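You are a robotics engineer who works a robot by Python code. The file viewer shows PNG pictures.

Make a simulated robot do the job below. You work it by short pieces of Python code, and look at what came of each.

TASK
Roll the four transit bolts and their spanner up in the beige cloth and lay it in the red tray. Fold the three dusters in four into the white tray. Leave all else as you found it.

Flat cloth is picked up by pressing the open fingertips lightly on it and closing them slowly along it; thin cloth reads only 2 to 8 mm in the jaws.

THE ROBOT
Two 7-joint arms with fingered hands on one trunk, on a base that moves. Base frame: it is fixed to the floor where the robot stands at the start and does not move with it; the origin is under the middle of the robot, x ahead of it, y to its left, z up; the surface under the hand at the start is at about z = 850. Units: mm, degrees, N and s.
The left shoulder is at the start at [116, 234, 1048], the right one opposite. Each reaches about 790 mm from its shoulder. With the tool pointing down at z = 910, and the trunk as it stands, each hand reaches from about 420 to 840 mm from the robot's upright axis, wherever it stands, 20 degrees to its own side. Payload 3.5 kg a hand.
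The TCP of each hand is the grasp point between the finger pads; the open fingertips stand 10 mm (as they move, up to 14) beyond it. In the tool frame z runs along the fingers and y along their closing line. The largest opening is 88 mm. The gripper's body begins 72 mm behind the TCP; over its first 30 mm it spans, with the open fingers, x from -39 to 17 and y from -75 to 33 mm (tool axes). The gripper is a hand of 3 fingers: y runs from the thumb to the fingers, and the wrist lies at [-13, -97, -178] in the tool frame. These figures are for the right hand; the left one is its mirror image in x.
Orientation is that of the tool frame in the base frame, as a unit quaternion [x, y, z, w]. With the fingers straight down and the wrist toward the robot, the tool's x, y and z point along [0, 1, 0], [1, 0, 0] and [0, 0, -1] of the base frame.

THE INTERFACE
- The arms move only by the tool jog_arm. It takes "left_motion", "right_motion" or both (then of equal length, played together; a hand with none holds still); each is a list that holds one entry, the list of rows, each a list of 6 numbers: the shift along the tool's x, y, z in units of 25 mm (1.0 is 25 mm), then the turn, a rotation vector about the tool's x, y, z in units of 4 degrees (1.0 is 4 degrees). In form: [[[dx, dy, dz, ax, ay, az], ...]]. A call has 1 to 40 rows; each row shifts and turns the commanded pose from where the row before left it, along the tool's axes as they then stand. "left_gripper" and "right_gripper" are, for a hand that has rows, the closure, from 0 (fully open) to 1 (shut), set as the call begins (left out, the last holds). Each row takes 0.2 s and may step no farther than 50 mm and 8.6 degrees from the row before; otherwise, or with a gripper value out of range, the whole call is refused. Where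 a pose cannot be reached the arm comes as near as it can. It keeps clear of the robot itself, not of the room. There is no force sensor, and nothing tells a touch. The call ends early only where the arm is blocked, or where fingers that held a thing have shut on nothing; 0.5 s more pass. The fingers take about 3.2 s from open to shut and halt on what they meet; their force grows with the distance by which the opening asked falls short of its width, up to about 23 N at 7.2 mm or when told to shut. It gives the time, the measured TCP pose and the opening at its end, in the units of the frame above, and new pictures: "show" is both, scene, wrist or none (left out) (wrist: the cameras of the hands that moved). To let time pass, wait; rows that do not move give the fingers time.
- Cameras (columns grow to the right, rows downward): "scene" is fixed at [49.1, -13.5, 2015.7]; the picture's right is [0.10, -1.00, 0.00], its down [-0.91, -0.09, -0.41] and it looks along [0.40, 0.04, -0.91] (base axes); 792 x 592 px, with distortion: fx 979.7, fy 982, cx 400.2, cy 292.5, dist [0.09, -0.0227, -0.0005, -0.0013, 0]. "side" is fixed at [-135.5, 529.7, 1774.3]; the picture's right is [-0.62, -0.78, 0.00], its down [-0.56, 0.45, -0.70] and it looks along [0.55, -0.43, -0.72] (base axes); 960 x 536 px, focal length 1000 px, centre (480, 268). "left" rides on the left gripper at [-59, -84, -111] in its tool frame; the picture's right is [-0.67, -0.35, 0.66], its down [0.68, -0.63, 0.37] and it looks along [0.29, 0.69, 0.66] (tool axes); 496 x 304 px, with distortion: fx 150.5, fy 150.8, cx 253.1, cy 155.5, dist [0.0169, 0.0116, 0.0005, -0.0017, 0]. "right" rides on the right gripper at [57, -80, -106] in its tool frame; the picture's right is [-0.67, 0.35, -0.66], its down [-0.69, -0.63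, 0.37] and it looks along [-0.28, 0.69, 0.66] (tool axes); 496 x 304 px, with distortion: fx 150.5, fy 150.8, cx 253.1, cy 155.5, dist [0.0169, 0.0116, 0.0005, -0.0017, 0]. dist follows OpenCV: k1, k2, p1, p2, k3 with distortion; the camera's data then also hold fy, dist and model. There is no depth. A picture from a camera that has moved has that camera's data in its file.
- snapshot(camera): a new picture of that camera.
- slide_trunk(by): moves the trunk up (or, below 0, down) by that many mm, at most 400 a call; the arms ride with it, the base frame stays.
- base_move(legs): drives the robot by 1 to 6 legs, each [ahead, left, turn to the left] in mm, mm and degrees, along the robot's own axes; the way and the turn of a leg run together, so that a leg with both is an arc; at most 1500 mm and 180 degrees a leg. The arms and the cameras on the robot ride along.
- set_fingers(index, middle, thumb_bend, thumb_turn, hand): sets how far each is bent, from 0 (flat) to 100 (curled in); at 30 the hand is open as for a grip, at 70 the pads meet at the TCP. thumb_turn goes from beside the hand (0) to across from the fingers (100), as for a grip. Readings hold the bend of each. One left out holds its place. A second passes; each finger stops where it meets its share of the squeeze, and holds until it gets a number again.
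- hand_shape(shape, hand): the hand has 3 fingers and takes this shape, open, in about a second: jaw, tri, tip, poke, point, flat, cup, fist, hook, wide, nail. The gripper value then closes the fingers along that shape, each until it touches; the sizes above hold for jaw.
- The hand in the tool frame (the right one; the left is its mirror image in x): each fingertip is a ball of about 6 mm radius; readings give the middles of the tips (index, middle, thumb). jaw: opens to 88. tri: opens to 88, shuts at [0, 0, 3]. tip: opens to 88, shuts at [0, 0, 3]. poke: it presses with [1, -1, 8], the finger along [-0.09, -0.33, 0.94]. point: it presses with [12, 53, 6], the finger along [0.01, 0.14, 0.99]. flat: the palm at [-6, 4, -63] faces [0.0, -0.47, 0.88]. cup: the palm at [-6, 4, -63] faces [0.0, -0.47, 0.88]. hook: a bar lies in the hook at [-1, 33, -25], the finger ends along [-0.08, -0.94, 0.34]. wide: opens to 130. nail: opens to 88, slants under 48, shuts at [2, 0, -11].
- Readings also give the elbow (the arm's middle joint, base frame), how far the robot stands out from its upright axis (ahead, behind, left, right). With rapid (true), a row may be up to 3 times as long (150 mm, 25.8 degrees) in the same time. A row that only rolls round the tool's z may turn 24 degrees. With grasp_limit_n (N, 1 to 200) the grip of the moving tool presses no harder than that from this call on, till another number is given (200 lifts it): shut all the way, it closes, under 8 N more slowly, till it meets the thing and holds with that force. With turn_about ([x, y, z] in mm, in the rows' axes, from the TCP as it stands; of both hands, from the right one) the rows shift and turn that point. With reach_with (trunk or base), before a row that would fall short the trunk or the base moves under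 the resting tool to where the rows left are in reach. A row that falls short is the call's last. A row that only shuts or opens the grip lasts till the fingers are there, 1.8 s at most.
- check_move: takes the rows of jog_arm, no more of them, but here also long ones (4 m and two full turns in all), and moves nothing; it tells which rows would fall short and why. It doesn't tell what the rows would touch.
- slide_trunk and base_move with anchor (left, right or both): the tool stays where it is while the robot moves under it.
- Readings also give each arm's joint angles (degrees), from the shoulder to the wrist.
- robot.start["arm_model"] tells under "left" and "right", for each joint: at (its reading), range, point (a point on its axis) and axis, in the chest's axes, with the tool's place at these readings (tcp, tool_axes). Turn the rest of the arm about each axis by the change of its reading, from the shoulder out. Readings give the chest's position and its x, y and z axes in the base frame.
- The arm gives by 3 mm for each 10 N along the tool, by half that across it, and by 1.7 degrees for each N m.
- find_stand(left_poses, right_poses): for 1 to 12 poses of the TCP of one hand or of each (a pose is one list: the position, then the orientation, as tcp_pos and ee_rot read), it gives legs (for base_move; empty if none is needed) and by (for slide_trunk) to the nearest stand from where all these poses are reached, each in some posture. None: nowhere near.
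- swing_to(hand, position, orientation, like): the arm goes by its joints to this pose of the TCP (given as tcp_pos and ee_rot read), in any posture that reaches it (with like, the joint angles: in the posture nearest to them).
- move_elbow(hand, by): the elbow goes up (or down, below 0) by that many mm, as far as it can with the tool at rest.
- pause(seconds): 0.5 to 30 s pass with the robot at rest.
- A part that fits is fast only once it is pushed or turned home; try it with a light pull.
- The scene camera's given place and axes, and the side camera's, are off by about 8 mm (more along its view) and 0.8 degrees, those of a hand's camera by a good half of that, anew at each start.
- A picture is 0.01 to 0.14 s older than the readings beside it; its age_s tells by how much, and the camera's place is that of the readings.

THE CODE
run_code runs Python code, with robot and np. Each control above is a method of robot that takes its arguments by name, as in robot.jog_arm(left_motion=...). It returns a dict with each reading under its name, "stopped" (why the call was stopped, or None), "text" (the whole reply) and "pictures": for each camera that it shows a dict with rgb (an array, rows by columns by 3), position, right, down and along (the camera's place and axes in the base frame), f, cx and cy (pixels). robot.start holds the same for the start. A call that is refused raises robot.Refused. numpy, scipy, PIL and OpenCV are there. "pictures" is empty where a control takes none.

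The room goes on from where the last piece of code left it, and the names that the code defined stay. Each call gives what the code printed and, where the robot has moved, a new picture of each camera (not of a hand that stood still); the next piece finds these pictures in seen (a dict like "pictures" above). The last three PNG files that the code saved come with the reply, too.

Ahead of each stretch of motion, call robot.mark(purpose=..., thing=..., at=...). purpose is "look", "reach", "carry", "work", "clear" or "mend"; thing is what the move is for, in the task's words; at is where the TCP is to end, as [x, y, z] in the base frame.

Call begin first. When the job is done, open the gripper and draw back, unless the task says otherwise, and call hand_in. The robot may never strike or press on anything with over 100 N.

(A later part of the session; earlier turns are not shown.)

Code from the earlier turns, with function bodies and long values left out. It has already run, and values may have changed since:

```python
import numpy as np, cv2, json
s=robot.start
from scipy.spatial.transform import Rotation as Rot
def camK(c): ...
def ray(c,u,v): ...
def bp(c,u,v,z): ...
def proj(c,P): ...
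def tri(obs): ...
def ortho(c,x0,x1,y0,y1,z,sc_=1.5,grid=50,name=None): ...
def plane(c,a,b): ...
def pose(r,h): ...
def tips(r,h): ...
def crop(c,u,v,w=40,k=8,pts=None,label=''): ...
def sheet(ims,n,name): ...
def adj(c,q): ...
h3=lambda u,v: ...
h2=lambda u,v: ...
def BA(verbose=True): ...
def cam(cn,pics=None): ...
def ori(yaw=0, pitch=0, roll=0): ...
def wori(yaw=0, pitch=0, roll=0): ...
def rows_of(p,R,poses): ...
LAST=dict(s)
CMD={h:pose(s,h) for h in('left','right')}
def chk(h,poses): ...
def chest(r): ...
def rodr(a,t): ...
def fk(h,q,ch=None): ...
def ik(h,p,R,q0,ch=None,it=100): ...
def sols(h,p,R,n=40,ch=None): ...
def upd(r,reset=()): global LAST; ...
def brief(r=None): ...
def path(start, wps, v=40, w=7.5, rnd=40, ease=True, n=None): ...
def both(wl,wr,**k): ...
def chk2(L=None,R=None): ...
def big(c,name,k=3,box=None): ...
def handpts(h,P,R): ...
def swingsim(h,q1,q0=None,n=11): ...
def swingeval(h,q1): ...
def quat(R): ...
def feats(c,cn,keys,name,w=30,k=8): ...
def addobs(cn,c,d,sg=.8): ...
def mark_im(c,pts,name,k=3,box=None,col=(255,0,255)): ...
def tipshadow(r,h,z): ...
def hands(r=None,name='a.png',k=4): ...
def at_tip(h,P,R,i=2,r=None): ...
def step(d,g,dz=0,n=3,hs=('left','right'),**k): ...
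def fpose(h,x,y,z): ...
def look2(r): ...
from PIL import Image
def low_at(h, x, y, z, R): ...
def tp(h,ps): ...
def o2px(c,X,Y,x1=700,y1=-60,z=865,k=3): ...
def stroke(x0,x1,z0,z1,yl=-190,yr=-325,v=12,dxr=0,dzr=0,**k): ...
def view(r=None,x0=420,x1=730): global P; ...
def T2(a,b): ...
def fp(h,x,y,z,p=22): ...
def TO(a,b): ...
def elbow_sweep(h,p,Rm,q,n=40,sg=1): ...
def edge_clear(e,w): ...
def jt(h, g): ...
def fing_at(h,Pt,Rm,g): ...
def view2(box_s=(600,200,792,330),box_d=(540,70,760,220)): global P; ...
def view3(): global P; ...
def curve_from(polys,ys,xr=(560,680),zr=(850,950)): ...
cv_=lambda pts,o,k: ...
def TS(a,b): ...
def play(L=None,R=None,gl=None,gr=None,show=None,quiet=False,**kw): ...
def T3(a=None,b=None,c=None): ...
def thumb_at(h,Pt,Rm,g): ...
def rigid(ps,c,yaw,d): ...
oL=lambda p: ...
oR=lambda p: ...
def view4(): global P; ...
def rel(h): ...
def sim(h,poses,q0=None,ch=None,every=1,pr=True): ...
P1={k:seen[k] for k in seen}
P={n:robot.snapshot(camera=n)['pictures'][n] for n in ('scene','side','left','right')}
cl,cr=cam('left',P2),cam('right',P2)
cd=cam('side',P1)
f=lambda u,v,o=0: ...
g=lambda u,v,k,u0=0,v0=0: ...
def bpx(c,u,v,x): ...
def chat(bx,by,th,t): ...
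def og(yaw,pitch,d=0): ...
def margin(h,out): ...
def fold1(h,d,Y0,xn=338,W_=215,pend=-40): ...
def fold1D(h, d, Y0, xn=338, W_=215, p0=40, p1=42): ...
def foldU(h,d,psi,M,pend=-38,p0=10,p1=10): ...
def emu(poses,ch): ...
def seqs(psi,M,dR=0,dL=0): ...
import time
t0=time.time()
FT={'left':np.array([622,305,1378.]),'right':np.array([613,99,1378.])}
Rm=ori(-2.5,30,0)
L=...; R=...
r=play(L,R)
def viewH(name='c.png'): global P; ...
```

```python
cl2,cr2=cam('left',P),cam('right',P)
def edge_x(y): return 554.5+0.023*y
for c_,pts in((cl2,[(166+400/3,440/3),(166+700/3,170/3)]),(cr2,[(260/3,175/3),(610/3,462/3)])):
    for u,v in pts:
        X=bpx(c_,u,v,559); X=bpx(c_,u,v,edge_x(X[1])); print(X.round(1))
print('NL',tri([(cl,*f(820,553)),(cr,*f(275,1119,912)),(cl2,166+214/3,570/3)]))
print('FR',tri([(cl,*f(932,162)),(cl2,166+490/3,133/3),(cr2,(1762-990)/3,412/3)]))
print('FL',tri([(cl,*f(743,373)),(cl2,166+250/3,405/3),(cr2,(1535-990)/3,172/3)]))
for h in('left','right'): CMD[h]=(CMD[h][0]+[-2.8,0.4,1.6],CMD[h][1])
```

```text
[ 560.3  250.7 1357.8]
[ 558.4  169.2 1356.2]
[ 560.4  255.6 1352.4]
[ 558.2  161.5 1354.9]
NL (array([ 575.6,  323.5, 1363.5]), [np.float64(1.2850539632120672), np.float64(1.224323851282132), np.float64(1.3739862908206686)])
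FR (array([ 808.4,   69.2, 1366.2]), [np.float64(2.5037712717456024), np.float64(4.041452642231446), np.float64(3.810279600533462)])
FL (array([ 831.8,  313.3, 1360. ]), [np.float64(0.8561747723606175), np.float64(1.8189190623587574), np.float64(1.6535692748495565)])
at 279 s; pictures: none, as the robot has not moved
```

```python
def mv(d,n=3,hs=('left','right'),w=None,**k):
    w=w or [(i+1)/n for i in range(n)]
    a={h:[(CMD[h][0]+np.array(d[h] if isinstance(d,dict) else d,float)*u,CMD[h][1]) for u in w] for h in hs}
    r=play(a.get('left'),a.get('right'),**k)
    for h in hs: print(h,tips(r,h).round(1).tolist(),r[h+'_bend'])
    return r
r=mv({'left':[2,0,-14.2],'right':[2,-1,-15]},w=[.4,.75,.92,1])
```

```text
t 282.4 stopped None base [-12.8, 153.2, 0.0] chest [-25.2, 155.2, 1242.7]
  left [ 576.4  305.1 1343.9] err [ 0.4 -0.3  0.3] 0.2 w 80.9 q [102, 63, -64, 101, 78, -85, 88] el [258.0, 560.0, 1366.0]
  right [ 568.2  102.8 1343. ] err [1.  0.4 0.2] 0.3 w 81.1 q [122, 49, -86, 95, 82, -87, 108] el [269.0, -163.0, 1434.0]
left [[620.3, 297.9, 1367.6], [622.0, 312.4, 1365.8], [533.6, 306.9, 1317.5]] [30.0, 30.0, 34.0, 97.0]
right [[612.7, 105.5, 1365.6], [612.8, 91.8, 1366.2], [525.4, 103.6, 1317.0]] [31.0, 30.0, 34.0, 97.0]
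at 283 s; pictures: scene, right, left, side
```

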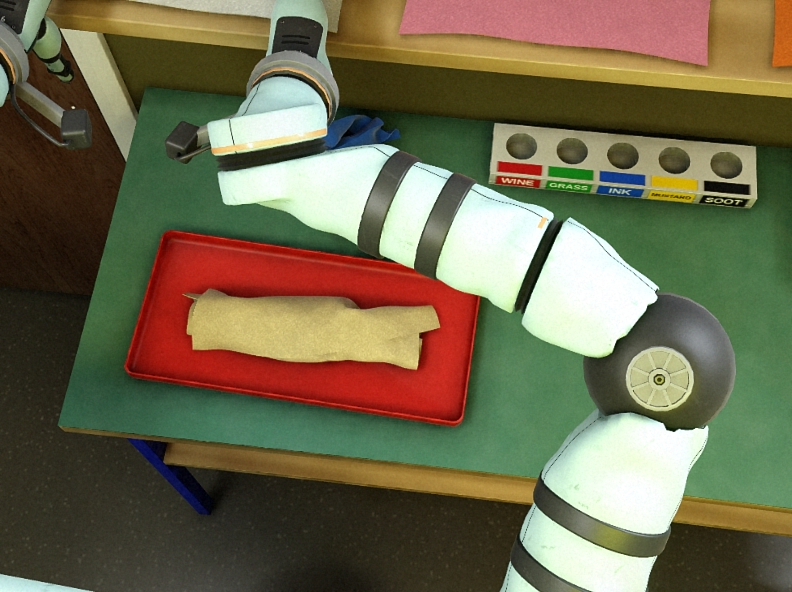

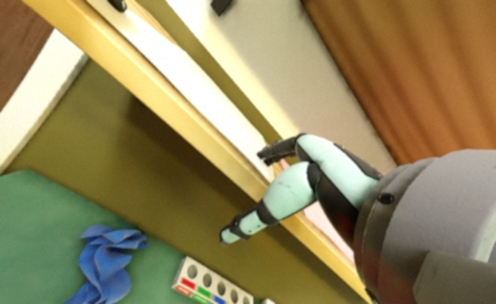

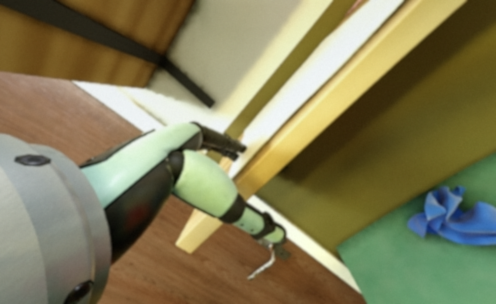

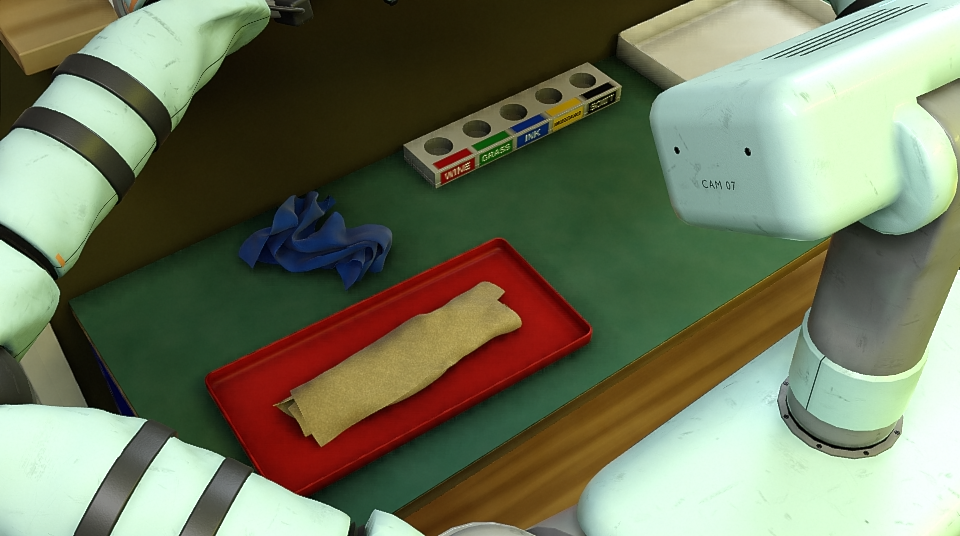

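```python
r=mv([0,0,-2.5],n=2)
```

```text
t 285.5 stopped None base [-12.8, 153.2, 0.0] chest [-25.6, 155.5, 1242.7]
  left [ 576.2  305.4 1341.7] err [0.2 0.  0.6] 0.3 w 82.7 q [101, 63, -64, 101, 77, -85, 89] el [259.0, 561.0, 1365.0]
  right [ 567.4  102.4 1341.4] err [0.2 0.  1.1] 0.4 w 81.1 q [121, 49, -86, 96, 82, -87, 109] el [269.0, -164.0, 1434.0]
left [[620.0, 298.2, 1365.5], [622.1, 312.4, 1364.0], [533.5, 307.3, 1315.2]] [30.0, 29.0, 34.0, 97.0]
right [[611.9, 105.1, 1364.0], [613.0, 91.7, 1364.6], [524.6, 103.2, 1315.3]] [30.0, 29.0, 34.0, 97.0]
at 286 s; pictures: scene, side
```

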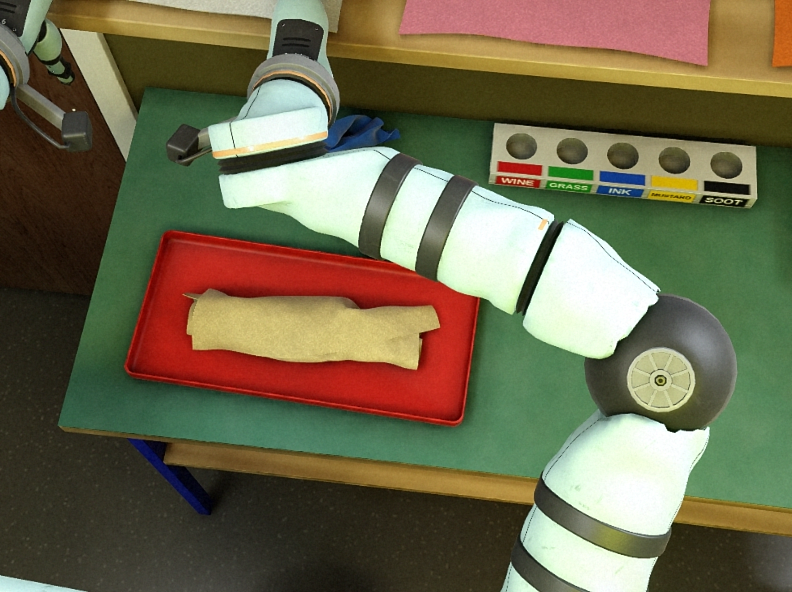

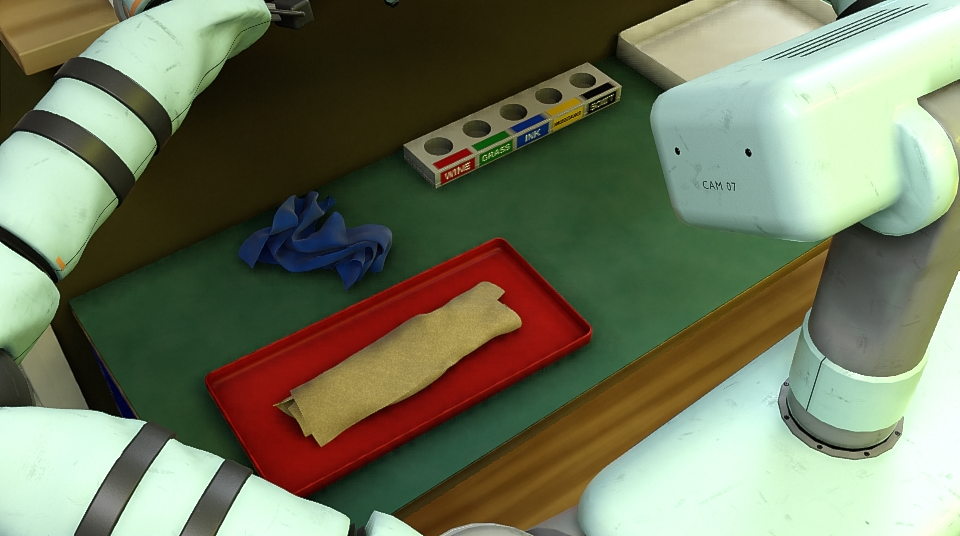

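```python
robot.mark(purpose="work",thing="slide the white duster over the shelf edge",at=[540,202,1325])
FO={'left':np.array([2.1,50.1,2.7]),'right':np.array([-2.4,50.1,2.7])}
def fat(h,X,Rm): return (np.array(X,float)-Rm@FO[h],Rm)
def ftip(h): return CMD[h][0]+CMD[h][1]@FO[h]
print(ftip('left'),ftip('right'))
a={}
us=[.05,.16,.3,.45,.6,.75,.88,.96,1]
for h,dx in(('left',-49),('right',-42)):
    X=ftip(h); a[h]=[fat(h,X+[dx*u,0,-1.0*min(1,u*8)],ori(-2.5,30+25*u,0)) for u in us]
print(chk2(a['left'],a['right'])); r=play(a['left'],a['right'])
for h in ('left','right'): print(tips(r,h).round(1).tolist(), r[h+'_bend'])
viewH(); big(P['scene'],'a.png',4,(0,0,420,140))
```

```text
[ 620.8  305.5 1363.8] [ 611.8   98.  1363. ]
every row is in reach
t 288.0 stopped None base [-12.8, 153.2, 0.0] chest [-25.8, 155.0, 1243.7]
  left [ 541.4  304.8 1325.7] err [0.6 0.  2.4] 0.5 w 80.1 q [88, 68, -63, 124, 40, -88, 112] el [245.0, 596.0, 1319.0]
  right [ 540.1  101.1 1326.2] err [ 1.1 -0.7  3.7] 0.9 w 80.1 q [117, 51, -92, 116, 54, -105, 140] el [276.0, -177.0, 1415.0]
[[570.9, 298.9, 1362.7], [572.0, 312.1, 1364.1], [514.0, 305.7, 1283.5]] [33.0, 31.0, 34.0, 97.0]
[[568.4, 104.6, 1363.3], [569.9, 91.4, 1365.0], [512.8, 101.5, 1284.2]] [34.0, 31.0, 34.0, 97.0]
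at 289 s; pictures: scene, right, left, side, c.png, a.png
```

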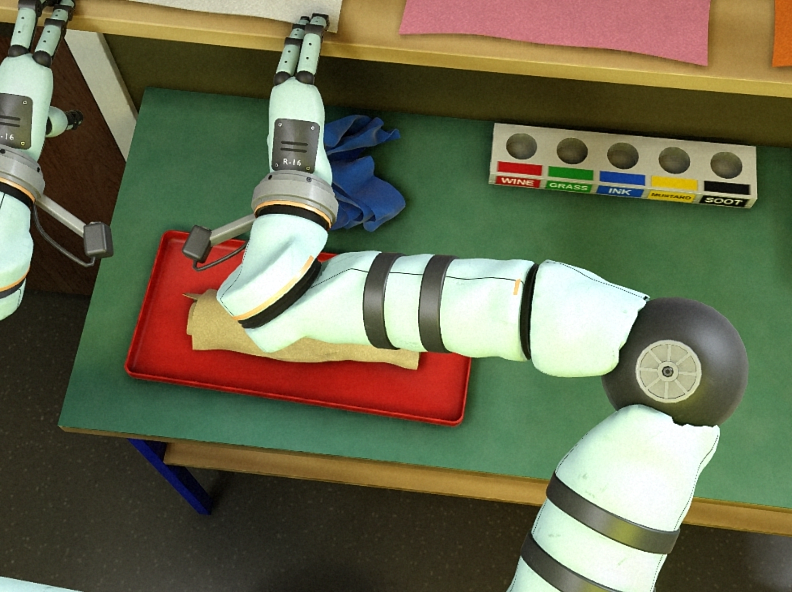

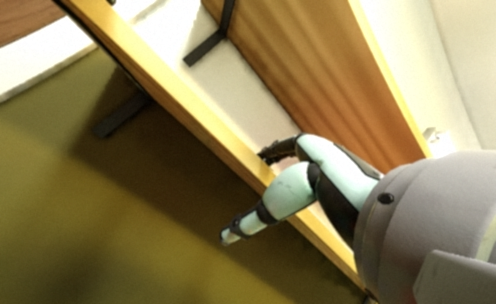

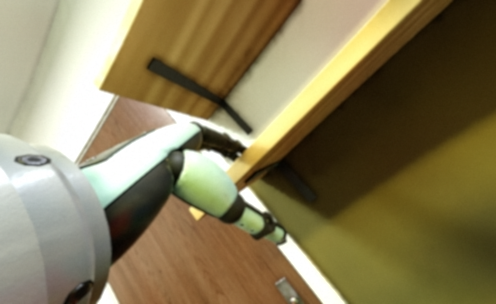

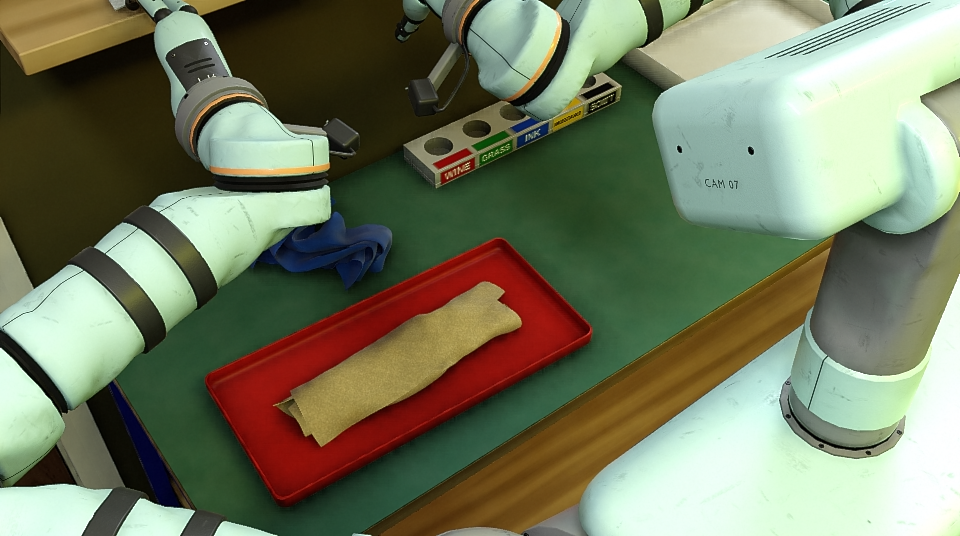

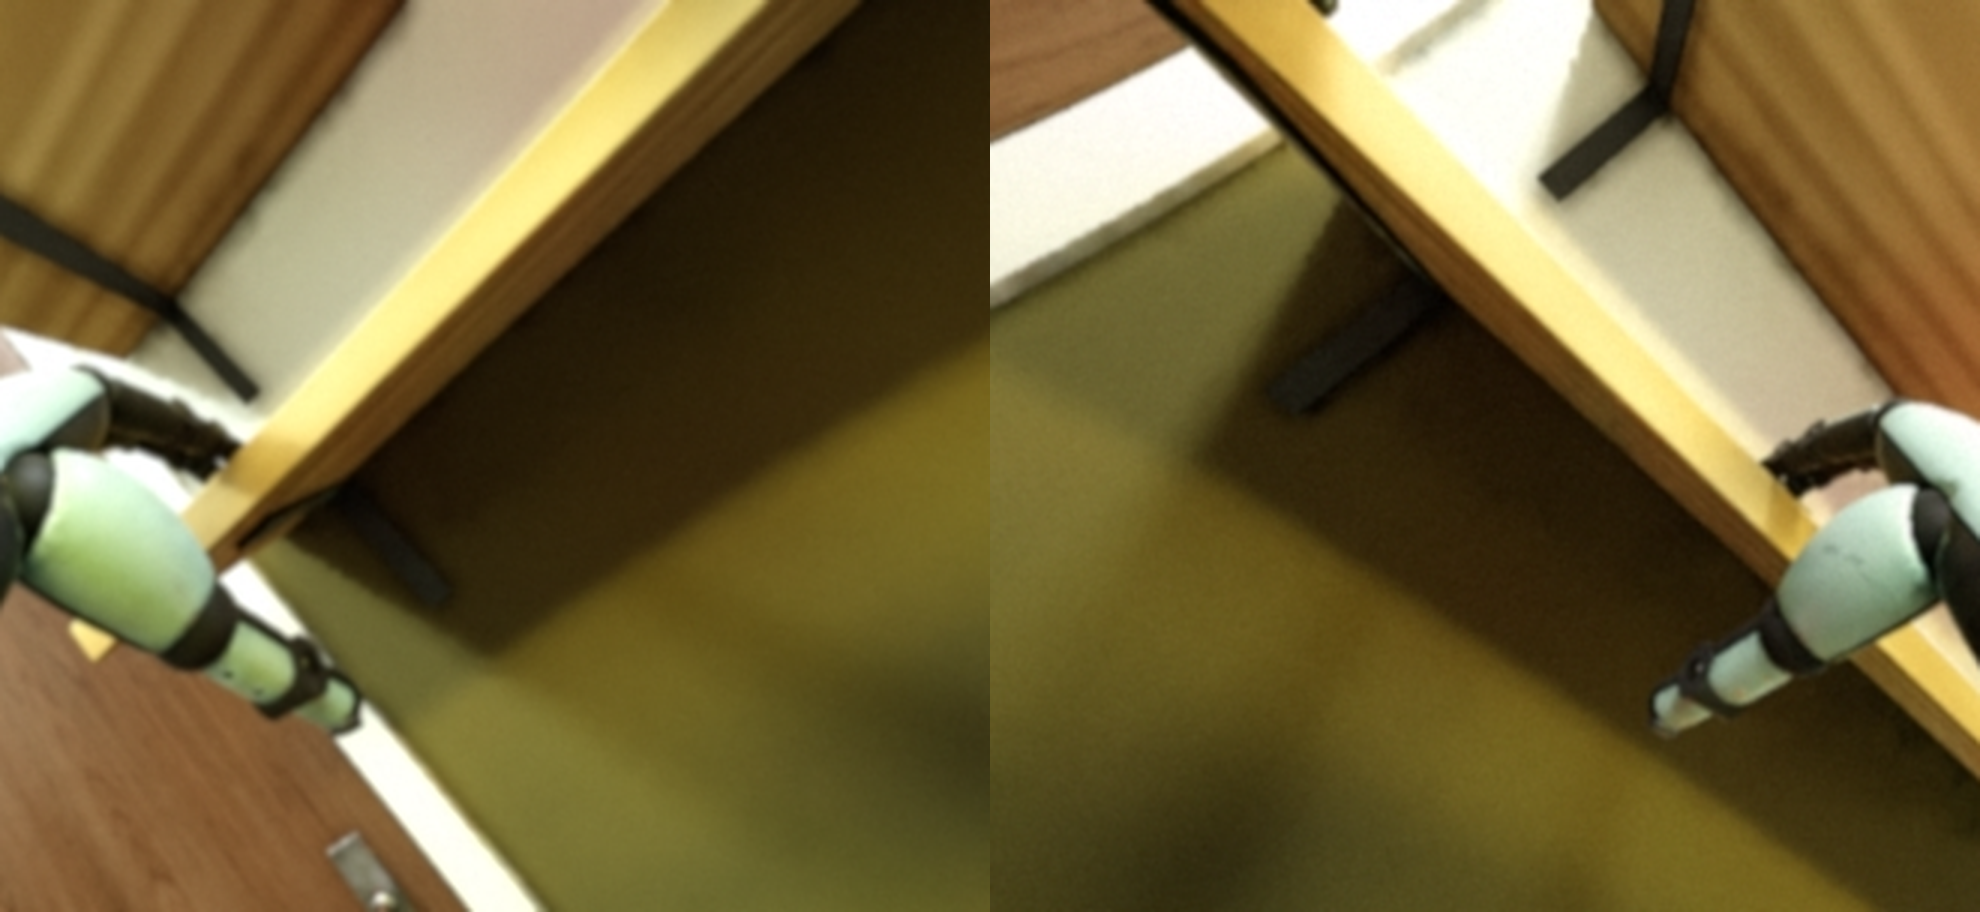

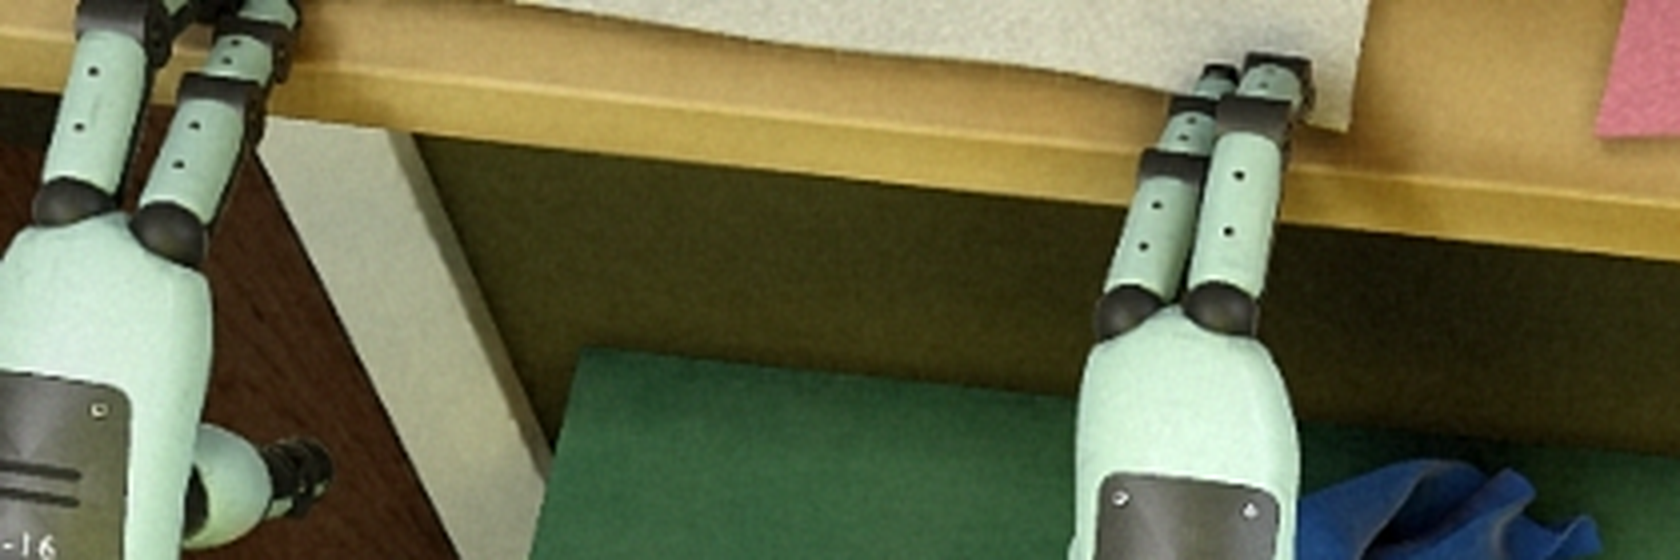

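```python
A=mark_im(s['pictures']['scene'],None,None,7,(120,0,360,50)); B=mark_im(P['scene'],None,None,7,(120,0,360,50))
D=np.clip(128+3*(A.astype(int)-B.astype(int)),0,255).astype(np.uint8)
Image.fromarray(np.vstack([A,B,D])).save('a.png')
A=mark_im(P1['side'],None,None,10,(70,0,230,40)); B=mark_im(P['side'],None,None,10,(70,0,230,40))
Image.fromarray(np.vstack([A,B])).save('b.png')
print(LAST['text'])
```

```text
time_s: 288.0
left_tcp_pos: [541.4, 304.8, 1325.7]
left_ee_rot: [0.639, 0.613, 0.322, 0.336]
left_gripper_width: 80.1
left_shape: jaw
left_bend: [33.0, 31.0, 34.0, 97.0]
left_fingertips: [[-4.7, 47.3, 3.5], [8.6, 48.8, 3.1], [-0.2, -50.3, 1.4]]
left_joint angles: [87.9, 68.2, -62.7, 124.5, 39.9, -88.2, 112.1]
left_elbow: [245.0, 596.0, 1319.0]
right_tcp_pos: [540.1, 101.1, 1326.2]
right_ee_rot: [0.638, 0.611, 0.326, 0.336]
right_gripper_width: 80.1
right_shape: jaw
right_bend: [34.0, 31.0, 34.0, 97.0]
right_fingertips: [[4.8, 46.5, 2.5], [-8.3, 49.1, 3.2], [-0.9, -50.1, 1.0]]
right_joint angles: [117.2, 50.7, -92.4, 116.3, 54.1, -104.6, 139.5]
right_elbow: [276.0, -177.0, 1415.0]
left joints allow a turn about the tool's z of: [60.0, -50.0]
right joints allow a turn about the tool's z of: [30.0, -90.0]
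trunk travel left (down, up): [-319.0, 135.0]
robot x, y, heading: [-12.8, 153.2, 0.0]
stands out: [600.0, 260.0, 500.0, 400.0]
chest position: [-25.8, 155.0, 1243.7]
chest axes: [[0.9986, 0.0004, -0.0528], [-0.0004, 1.0, -0.0002], [0.0528, 0.0003, 0.9986]]
at 289 s; pictures: a.png, b.png
```

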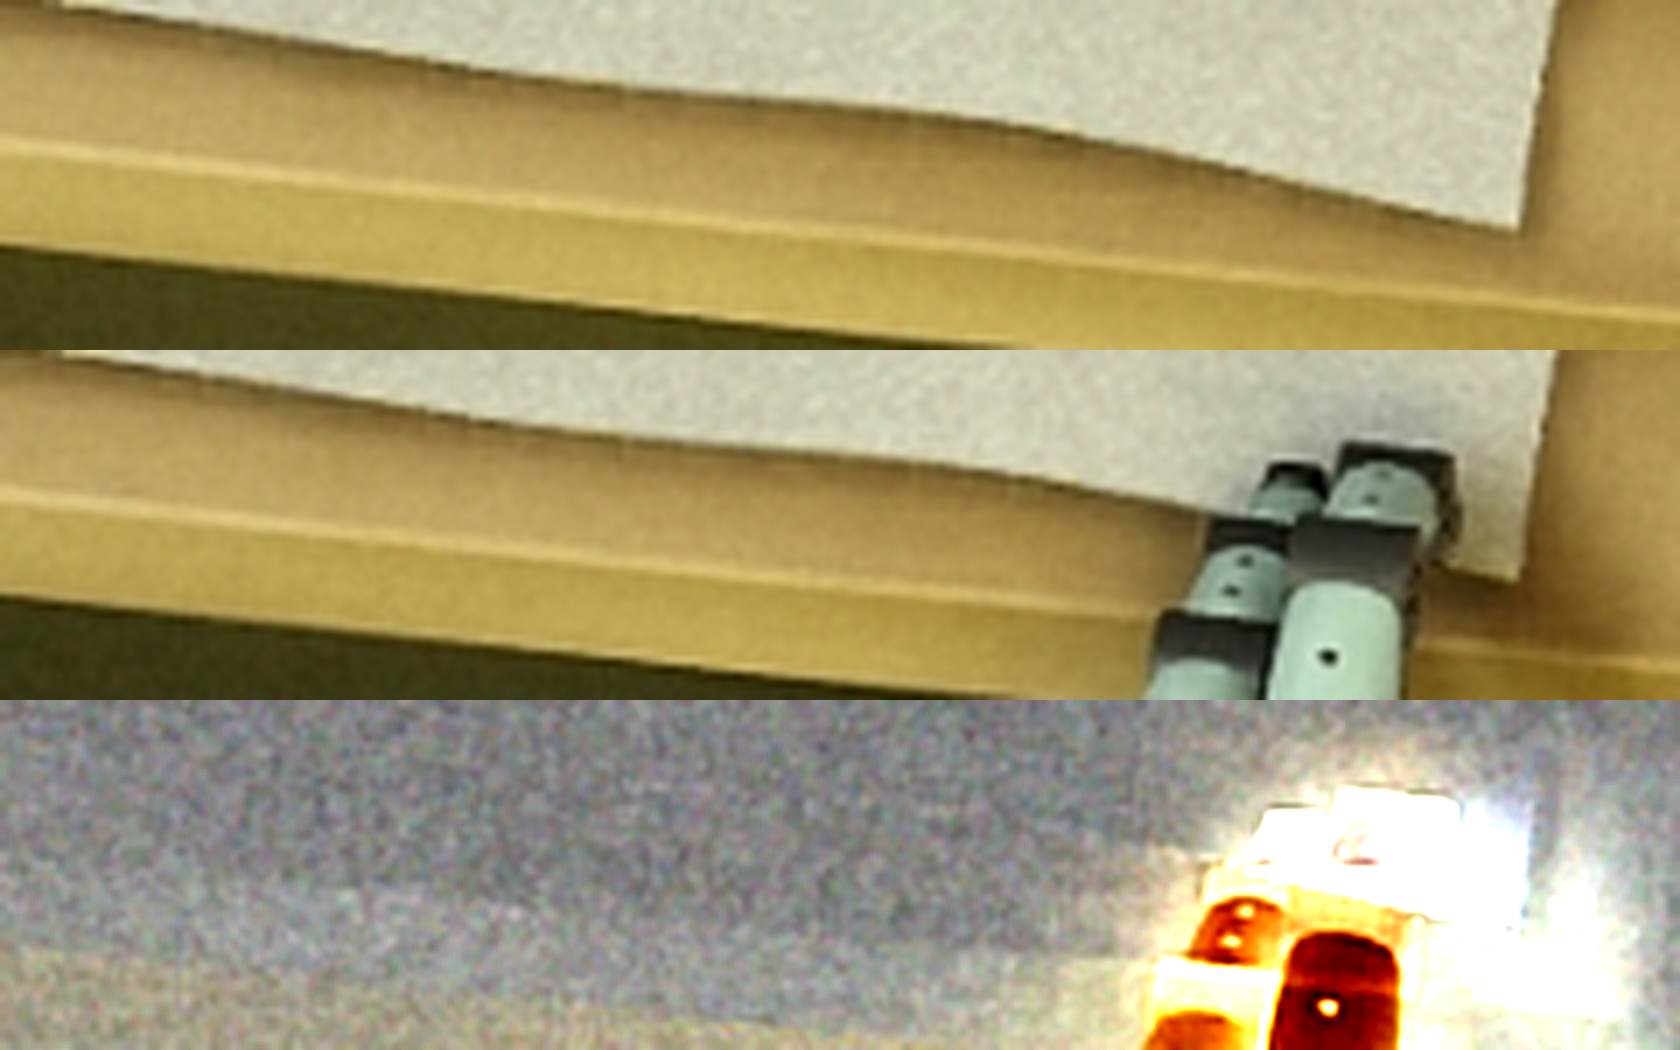

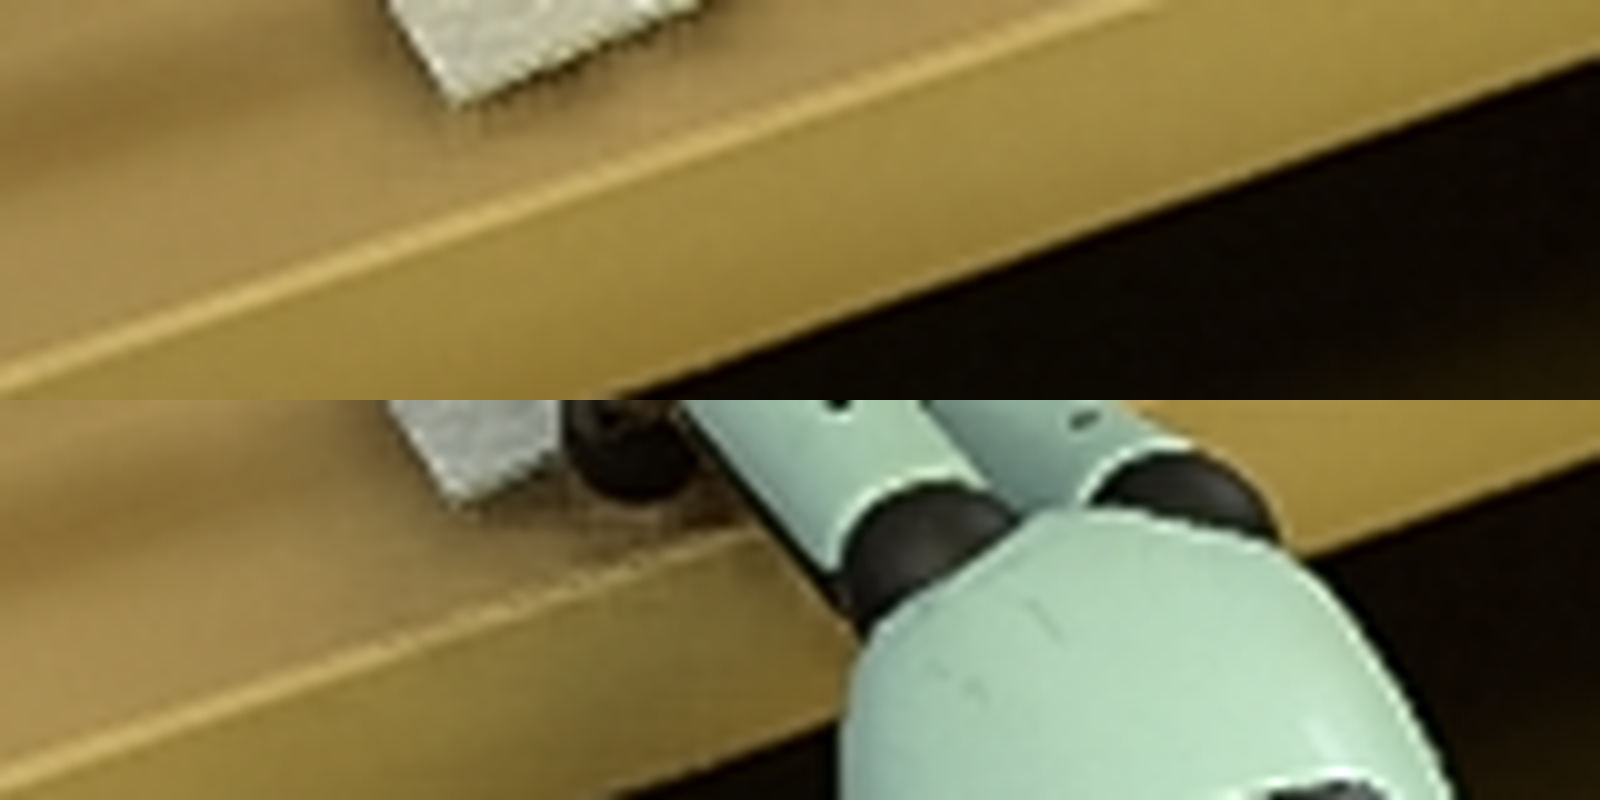

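```python
robot.mark(purpose="mend",thing="slide the white duster over the shelf edge",at=[555,202,1355])
a={}
for h,x in(('left',622),('right',615)):
    X=ftip(h); y=X[1]
    a[h]=path(CMD[h],[fat(h,[X[0]+4,y,1378],ori(-2.5,48,0)),fat(h,[x,y,1380],ori(-2.5,12,0)),fat(h,[x,y,1361],ori(-2.5,12,0))],v=16,w=7.5,rnd=10,n=11)
print(chk2(a['left'],a['right'])); r=play(a['left'],a['right'])
for h in ('left','right'): print(tips(r,h).round(1).tolist(), r[h+'_bend'])
viewH('b.png'); Pa=P
r=mv([-15,0,0],n=6)
viewH(); Image.fromarray(np.vstack([mark_im(Pa['scene'],None,None,4,(0,0,420,100)),mark_im(P['scene'],None,None,4,(0,0,420,100))])).save('a.png')
```

```text
every row is in reach
t 291.6 stopped None base [-12.8, 153.2, 0.0] chest [-27.8, 155.3, 1244.5]
  left [ 570.8  305.5 1356.1] err [-1.6 -0.1  2.9] 0.8 w 82.7 q [107, 56, -63, 84, 101, -97, 78] el [271.0, 526.0, 1388.0]
  right [ 564.4  102.9 1356.6] err [-1.2  0.3  3.4] 0.5 w 81.4 q [123, 44, -83, 77, 106, -92, 92] el [272.0, -136.0, 1443.0]
[[619.6, 298.0, 1364.9], [622.6, 312.0, 1365.0], [522.1, 307.6, 1343.6]] [30.0, 29.0, 34.0, 97.0]
[[613.0, 105.8, 1364.8], [615.0, 92.3, 1365.9], [515.7, 104.2, 1344.8]] [30.0, 29.0, 34.0, 97.0]
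t 294.6 stopped None base [-12.8, 153.2, 0.0] chest [-26.2, 155.1, 1244.4]
  left [ 558.3  305.5 1356.4] err [ 0.9 -0.1  3.2] 1.1 w 82.2 q [108, 59, -63, 88, 102, -98, 81] el [265.0, 534.0, 1391.0]
  right [ 551.6  102.5 1356.6] err [ 1.  -0.1  3.4] 0.8 w 81.6 q [124, 46, -83, 81, 107, -93, 94] el [266.0, -143.0, 1448.0]
left [[606.1, 299.1, 1366.0], [608.8, 311.7, 1365.3], [509.1, 307.8, 1343.4]] [30.0, 30.0, 34.0, 97.0]
right [[600.1, 105.5, 1365.0], [602.3, 90.1, 1365.0], [503.0, 103.6, 1344.6]] [30.0, 29.0, 34.0, 97.0]
at 295 s; pictures: scene, right, left, side, b.png, c.png, a.png
```

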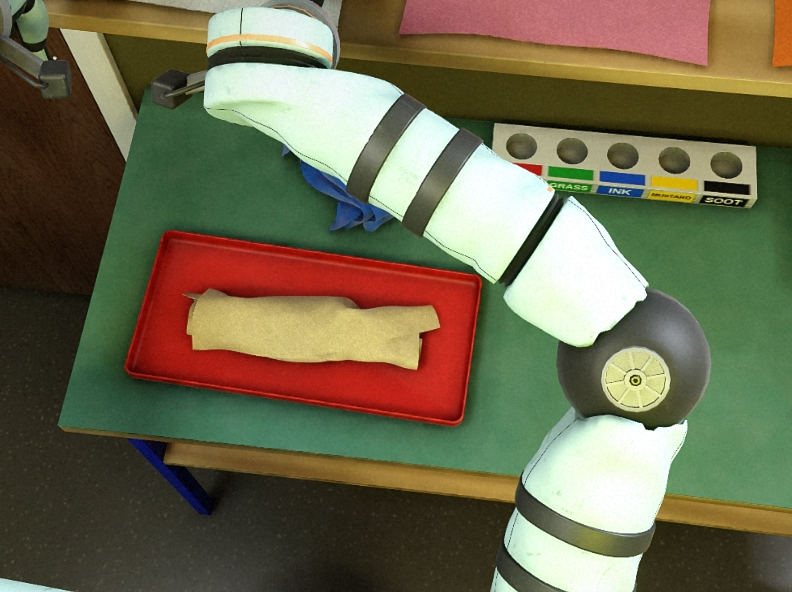

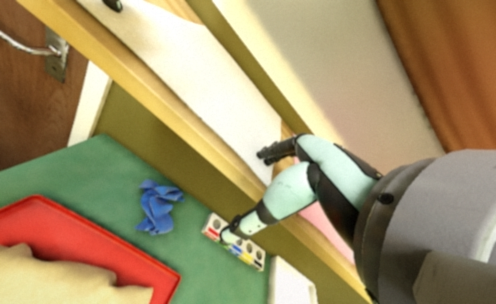

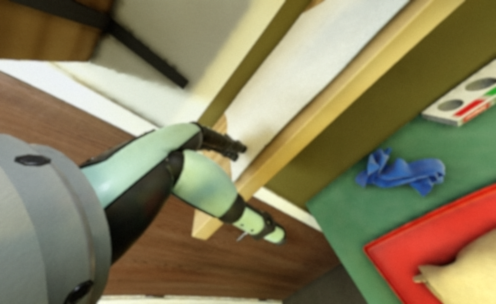

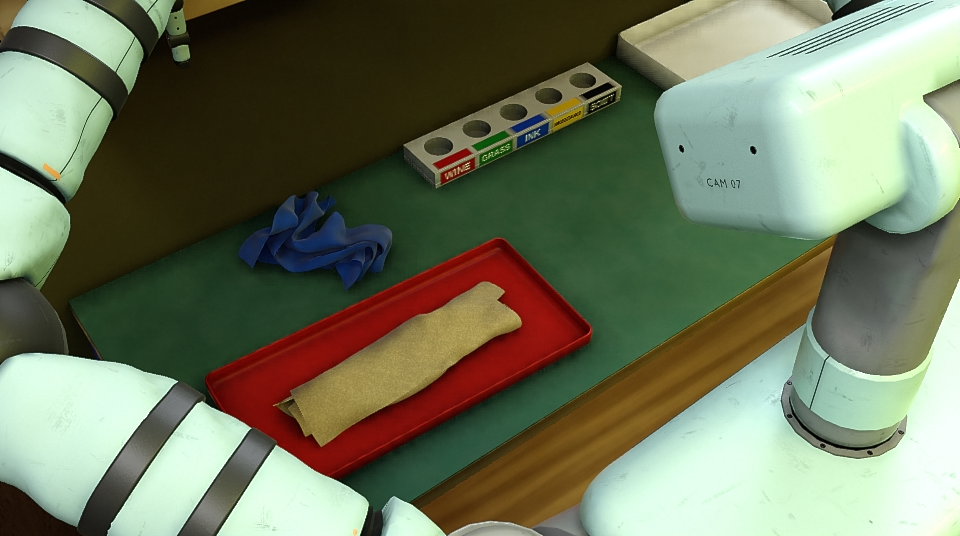

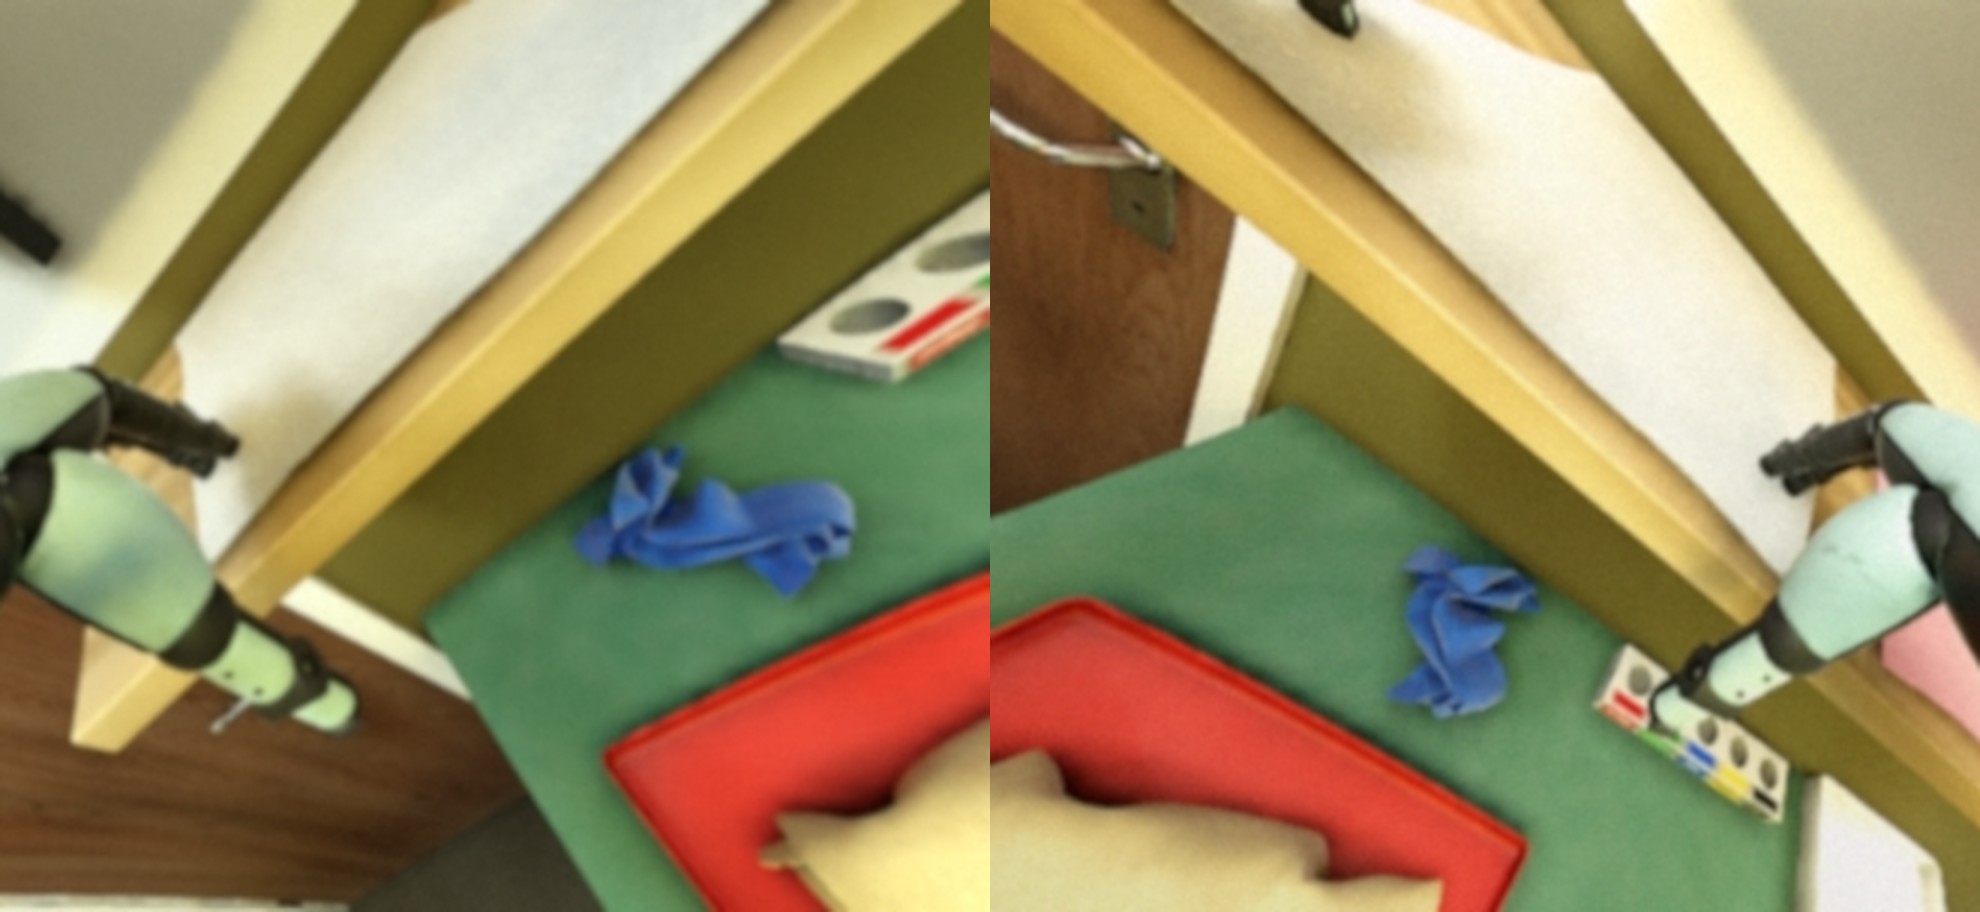

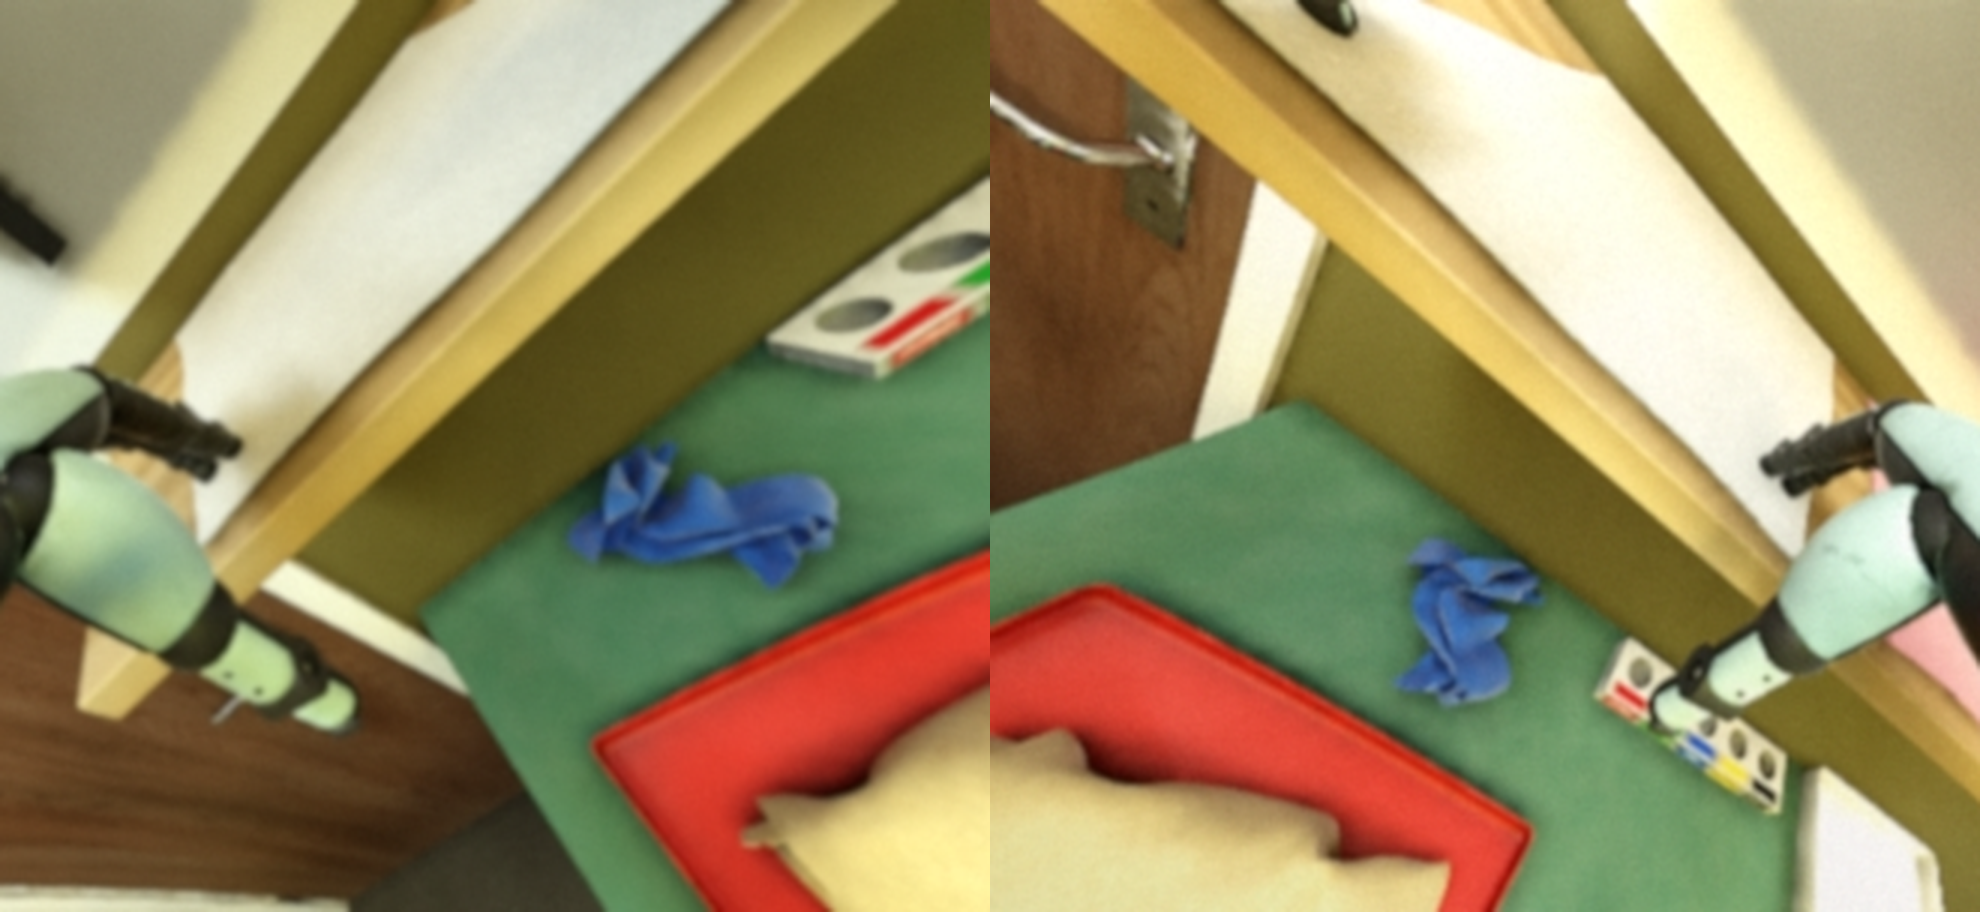

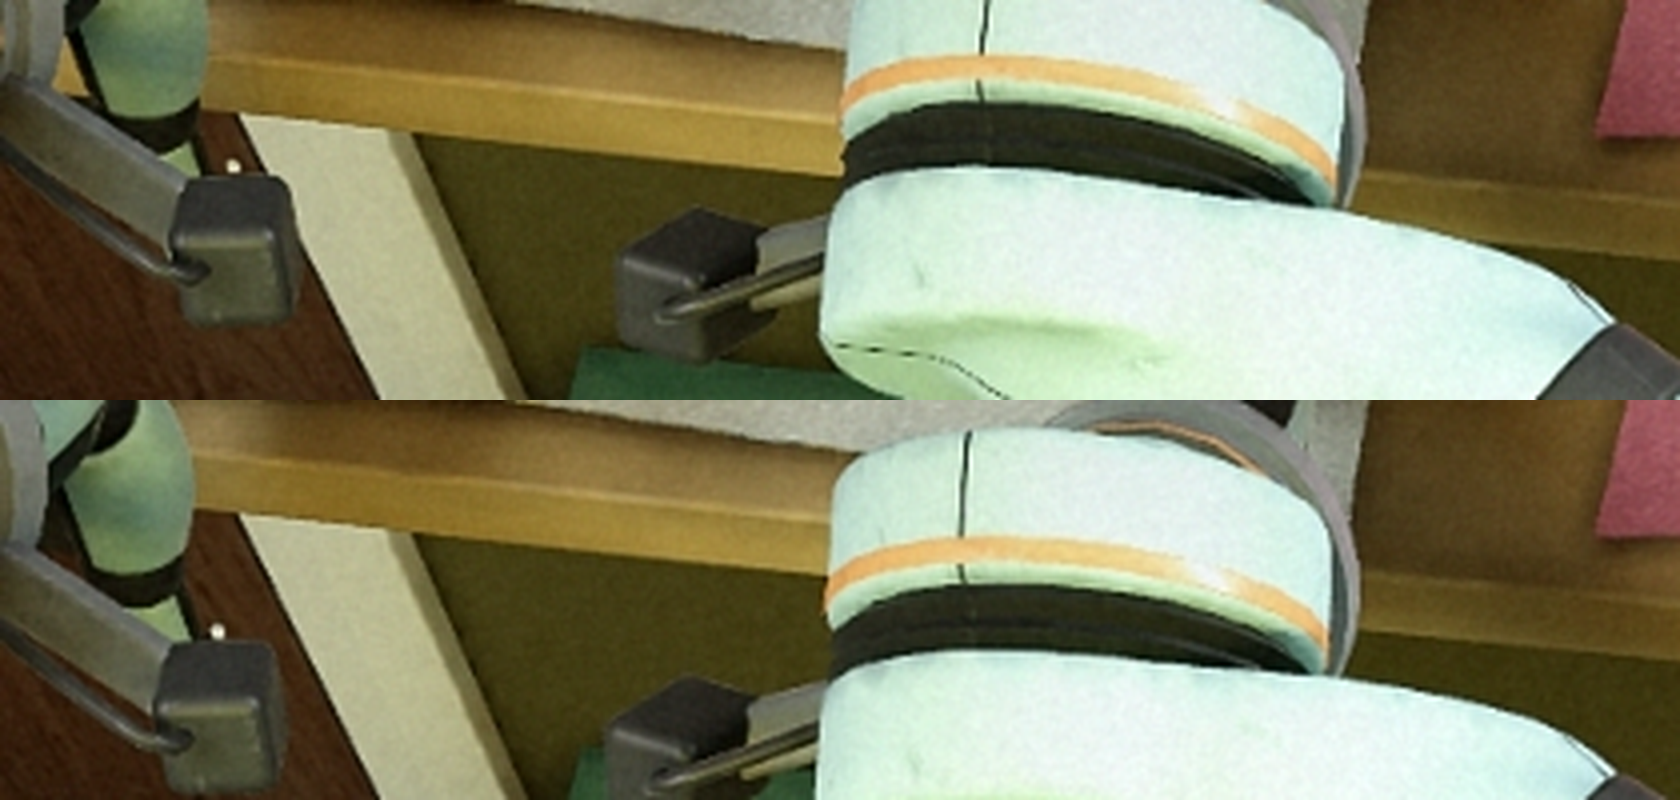

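```python
cl3,cr3=cam('left',P),cam('right',P)
print('corner',tri([(cl3,166+80/3,708/3),(cl2,166+66/3,748/3),(cd,*g(120,328,6))]))
print('corner low',tri([(cl3,166+122/3,718/3),(cl2,166+107/3,773/3),(cd,*g(168,452,6))]))
T=np.vstack([tips(LAST,'left'),tips(LAST,'right')]); T2=T.copy(); T2[:,2]-=6
A=mark_im(cr3,np.vstack([T,T2]),None,10,(70,0,160,60)); B=mark_im(cl3,np.vstack([T,T2]),None,10,(200,120,290,180))
C=mark_im(cr3,np.vstack([T,T2]),None,10,(220,125,310,185)); D=mark_im(s['pictures']['scene'],None,None,10,(310,0,400,60))
Image.fromarray(np.vstack([np.hstack([A,B]),np.hstack([C,D])])).save('a.png')
big(s['pictures']['scene'],'b.png',2)
```

```text
corner (array([ 566.3,  406.7, 1358.1]), [np.float64(0.438039620579872), np.float64(0.9056121638192709), np.float64(0.508577093839172)])
corner low (array([ 566.2,  406.7, 1339.8]), [np.float64(0.7992174292395937), np.float64(1.1692809236115527), np.float64(0.5155074043014107)])
at 295 s; pictures: a.png, b.png
```

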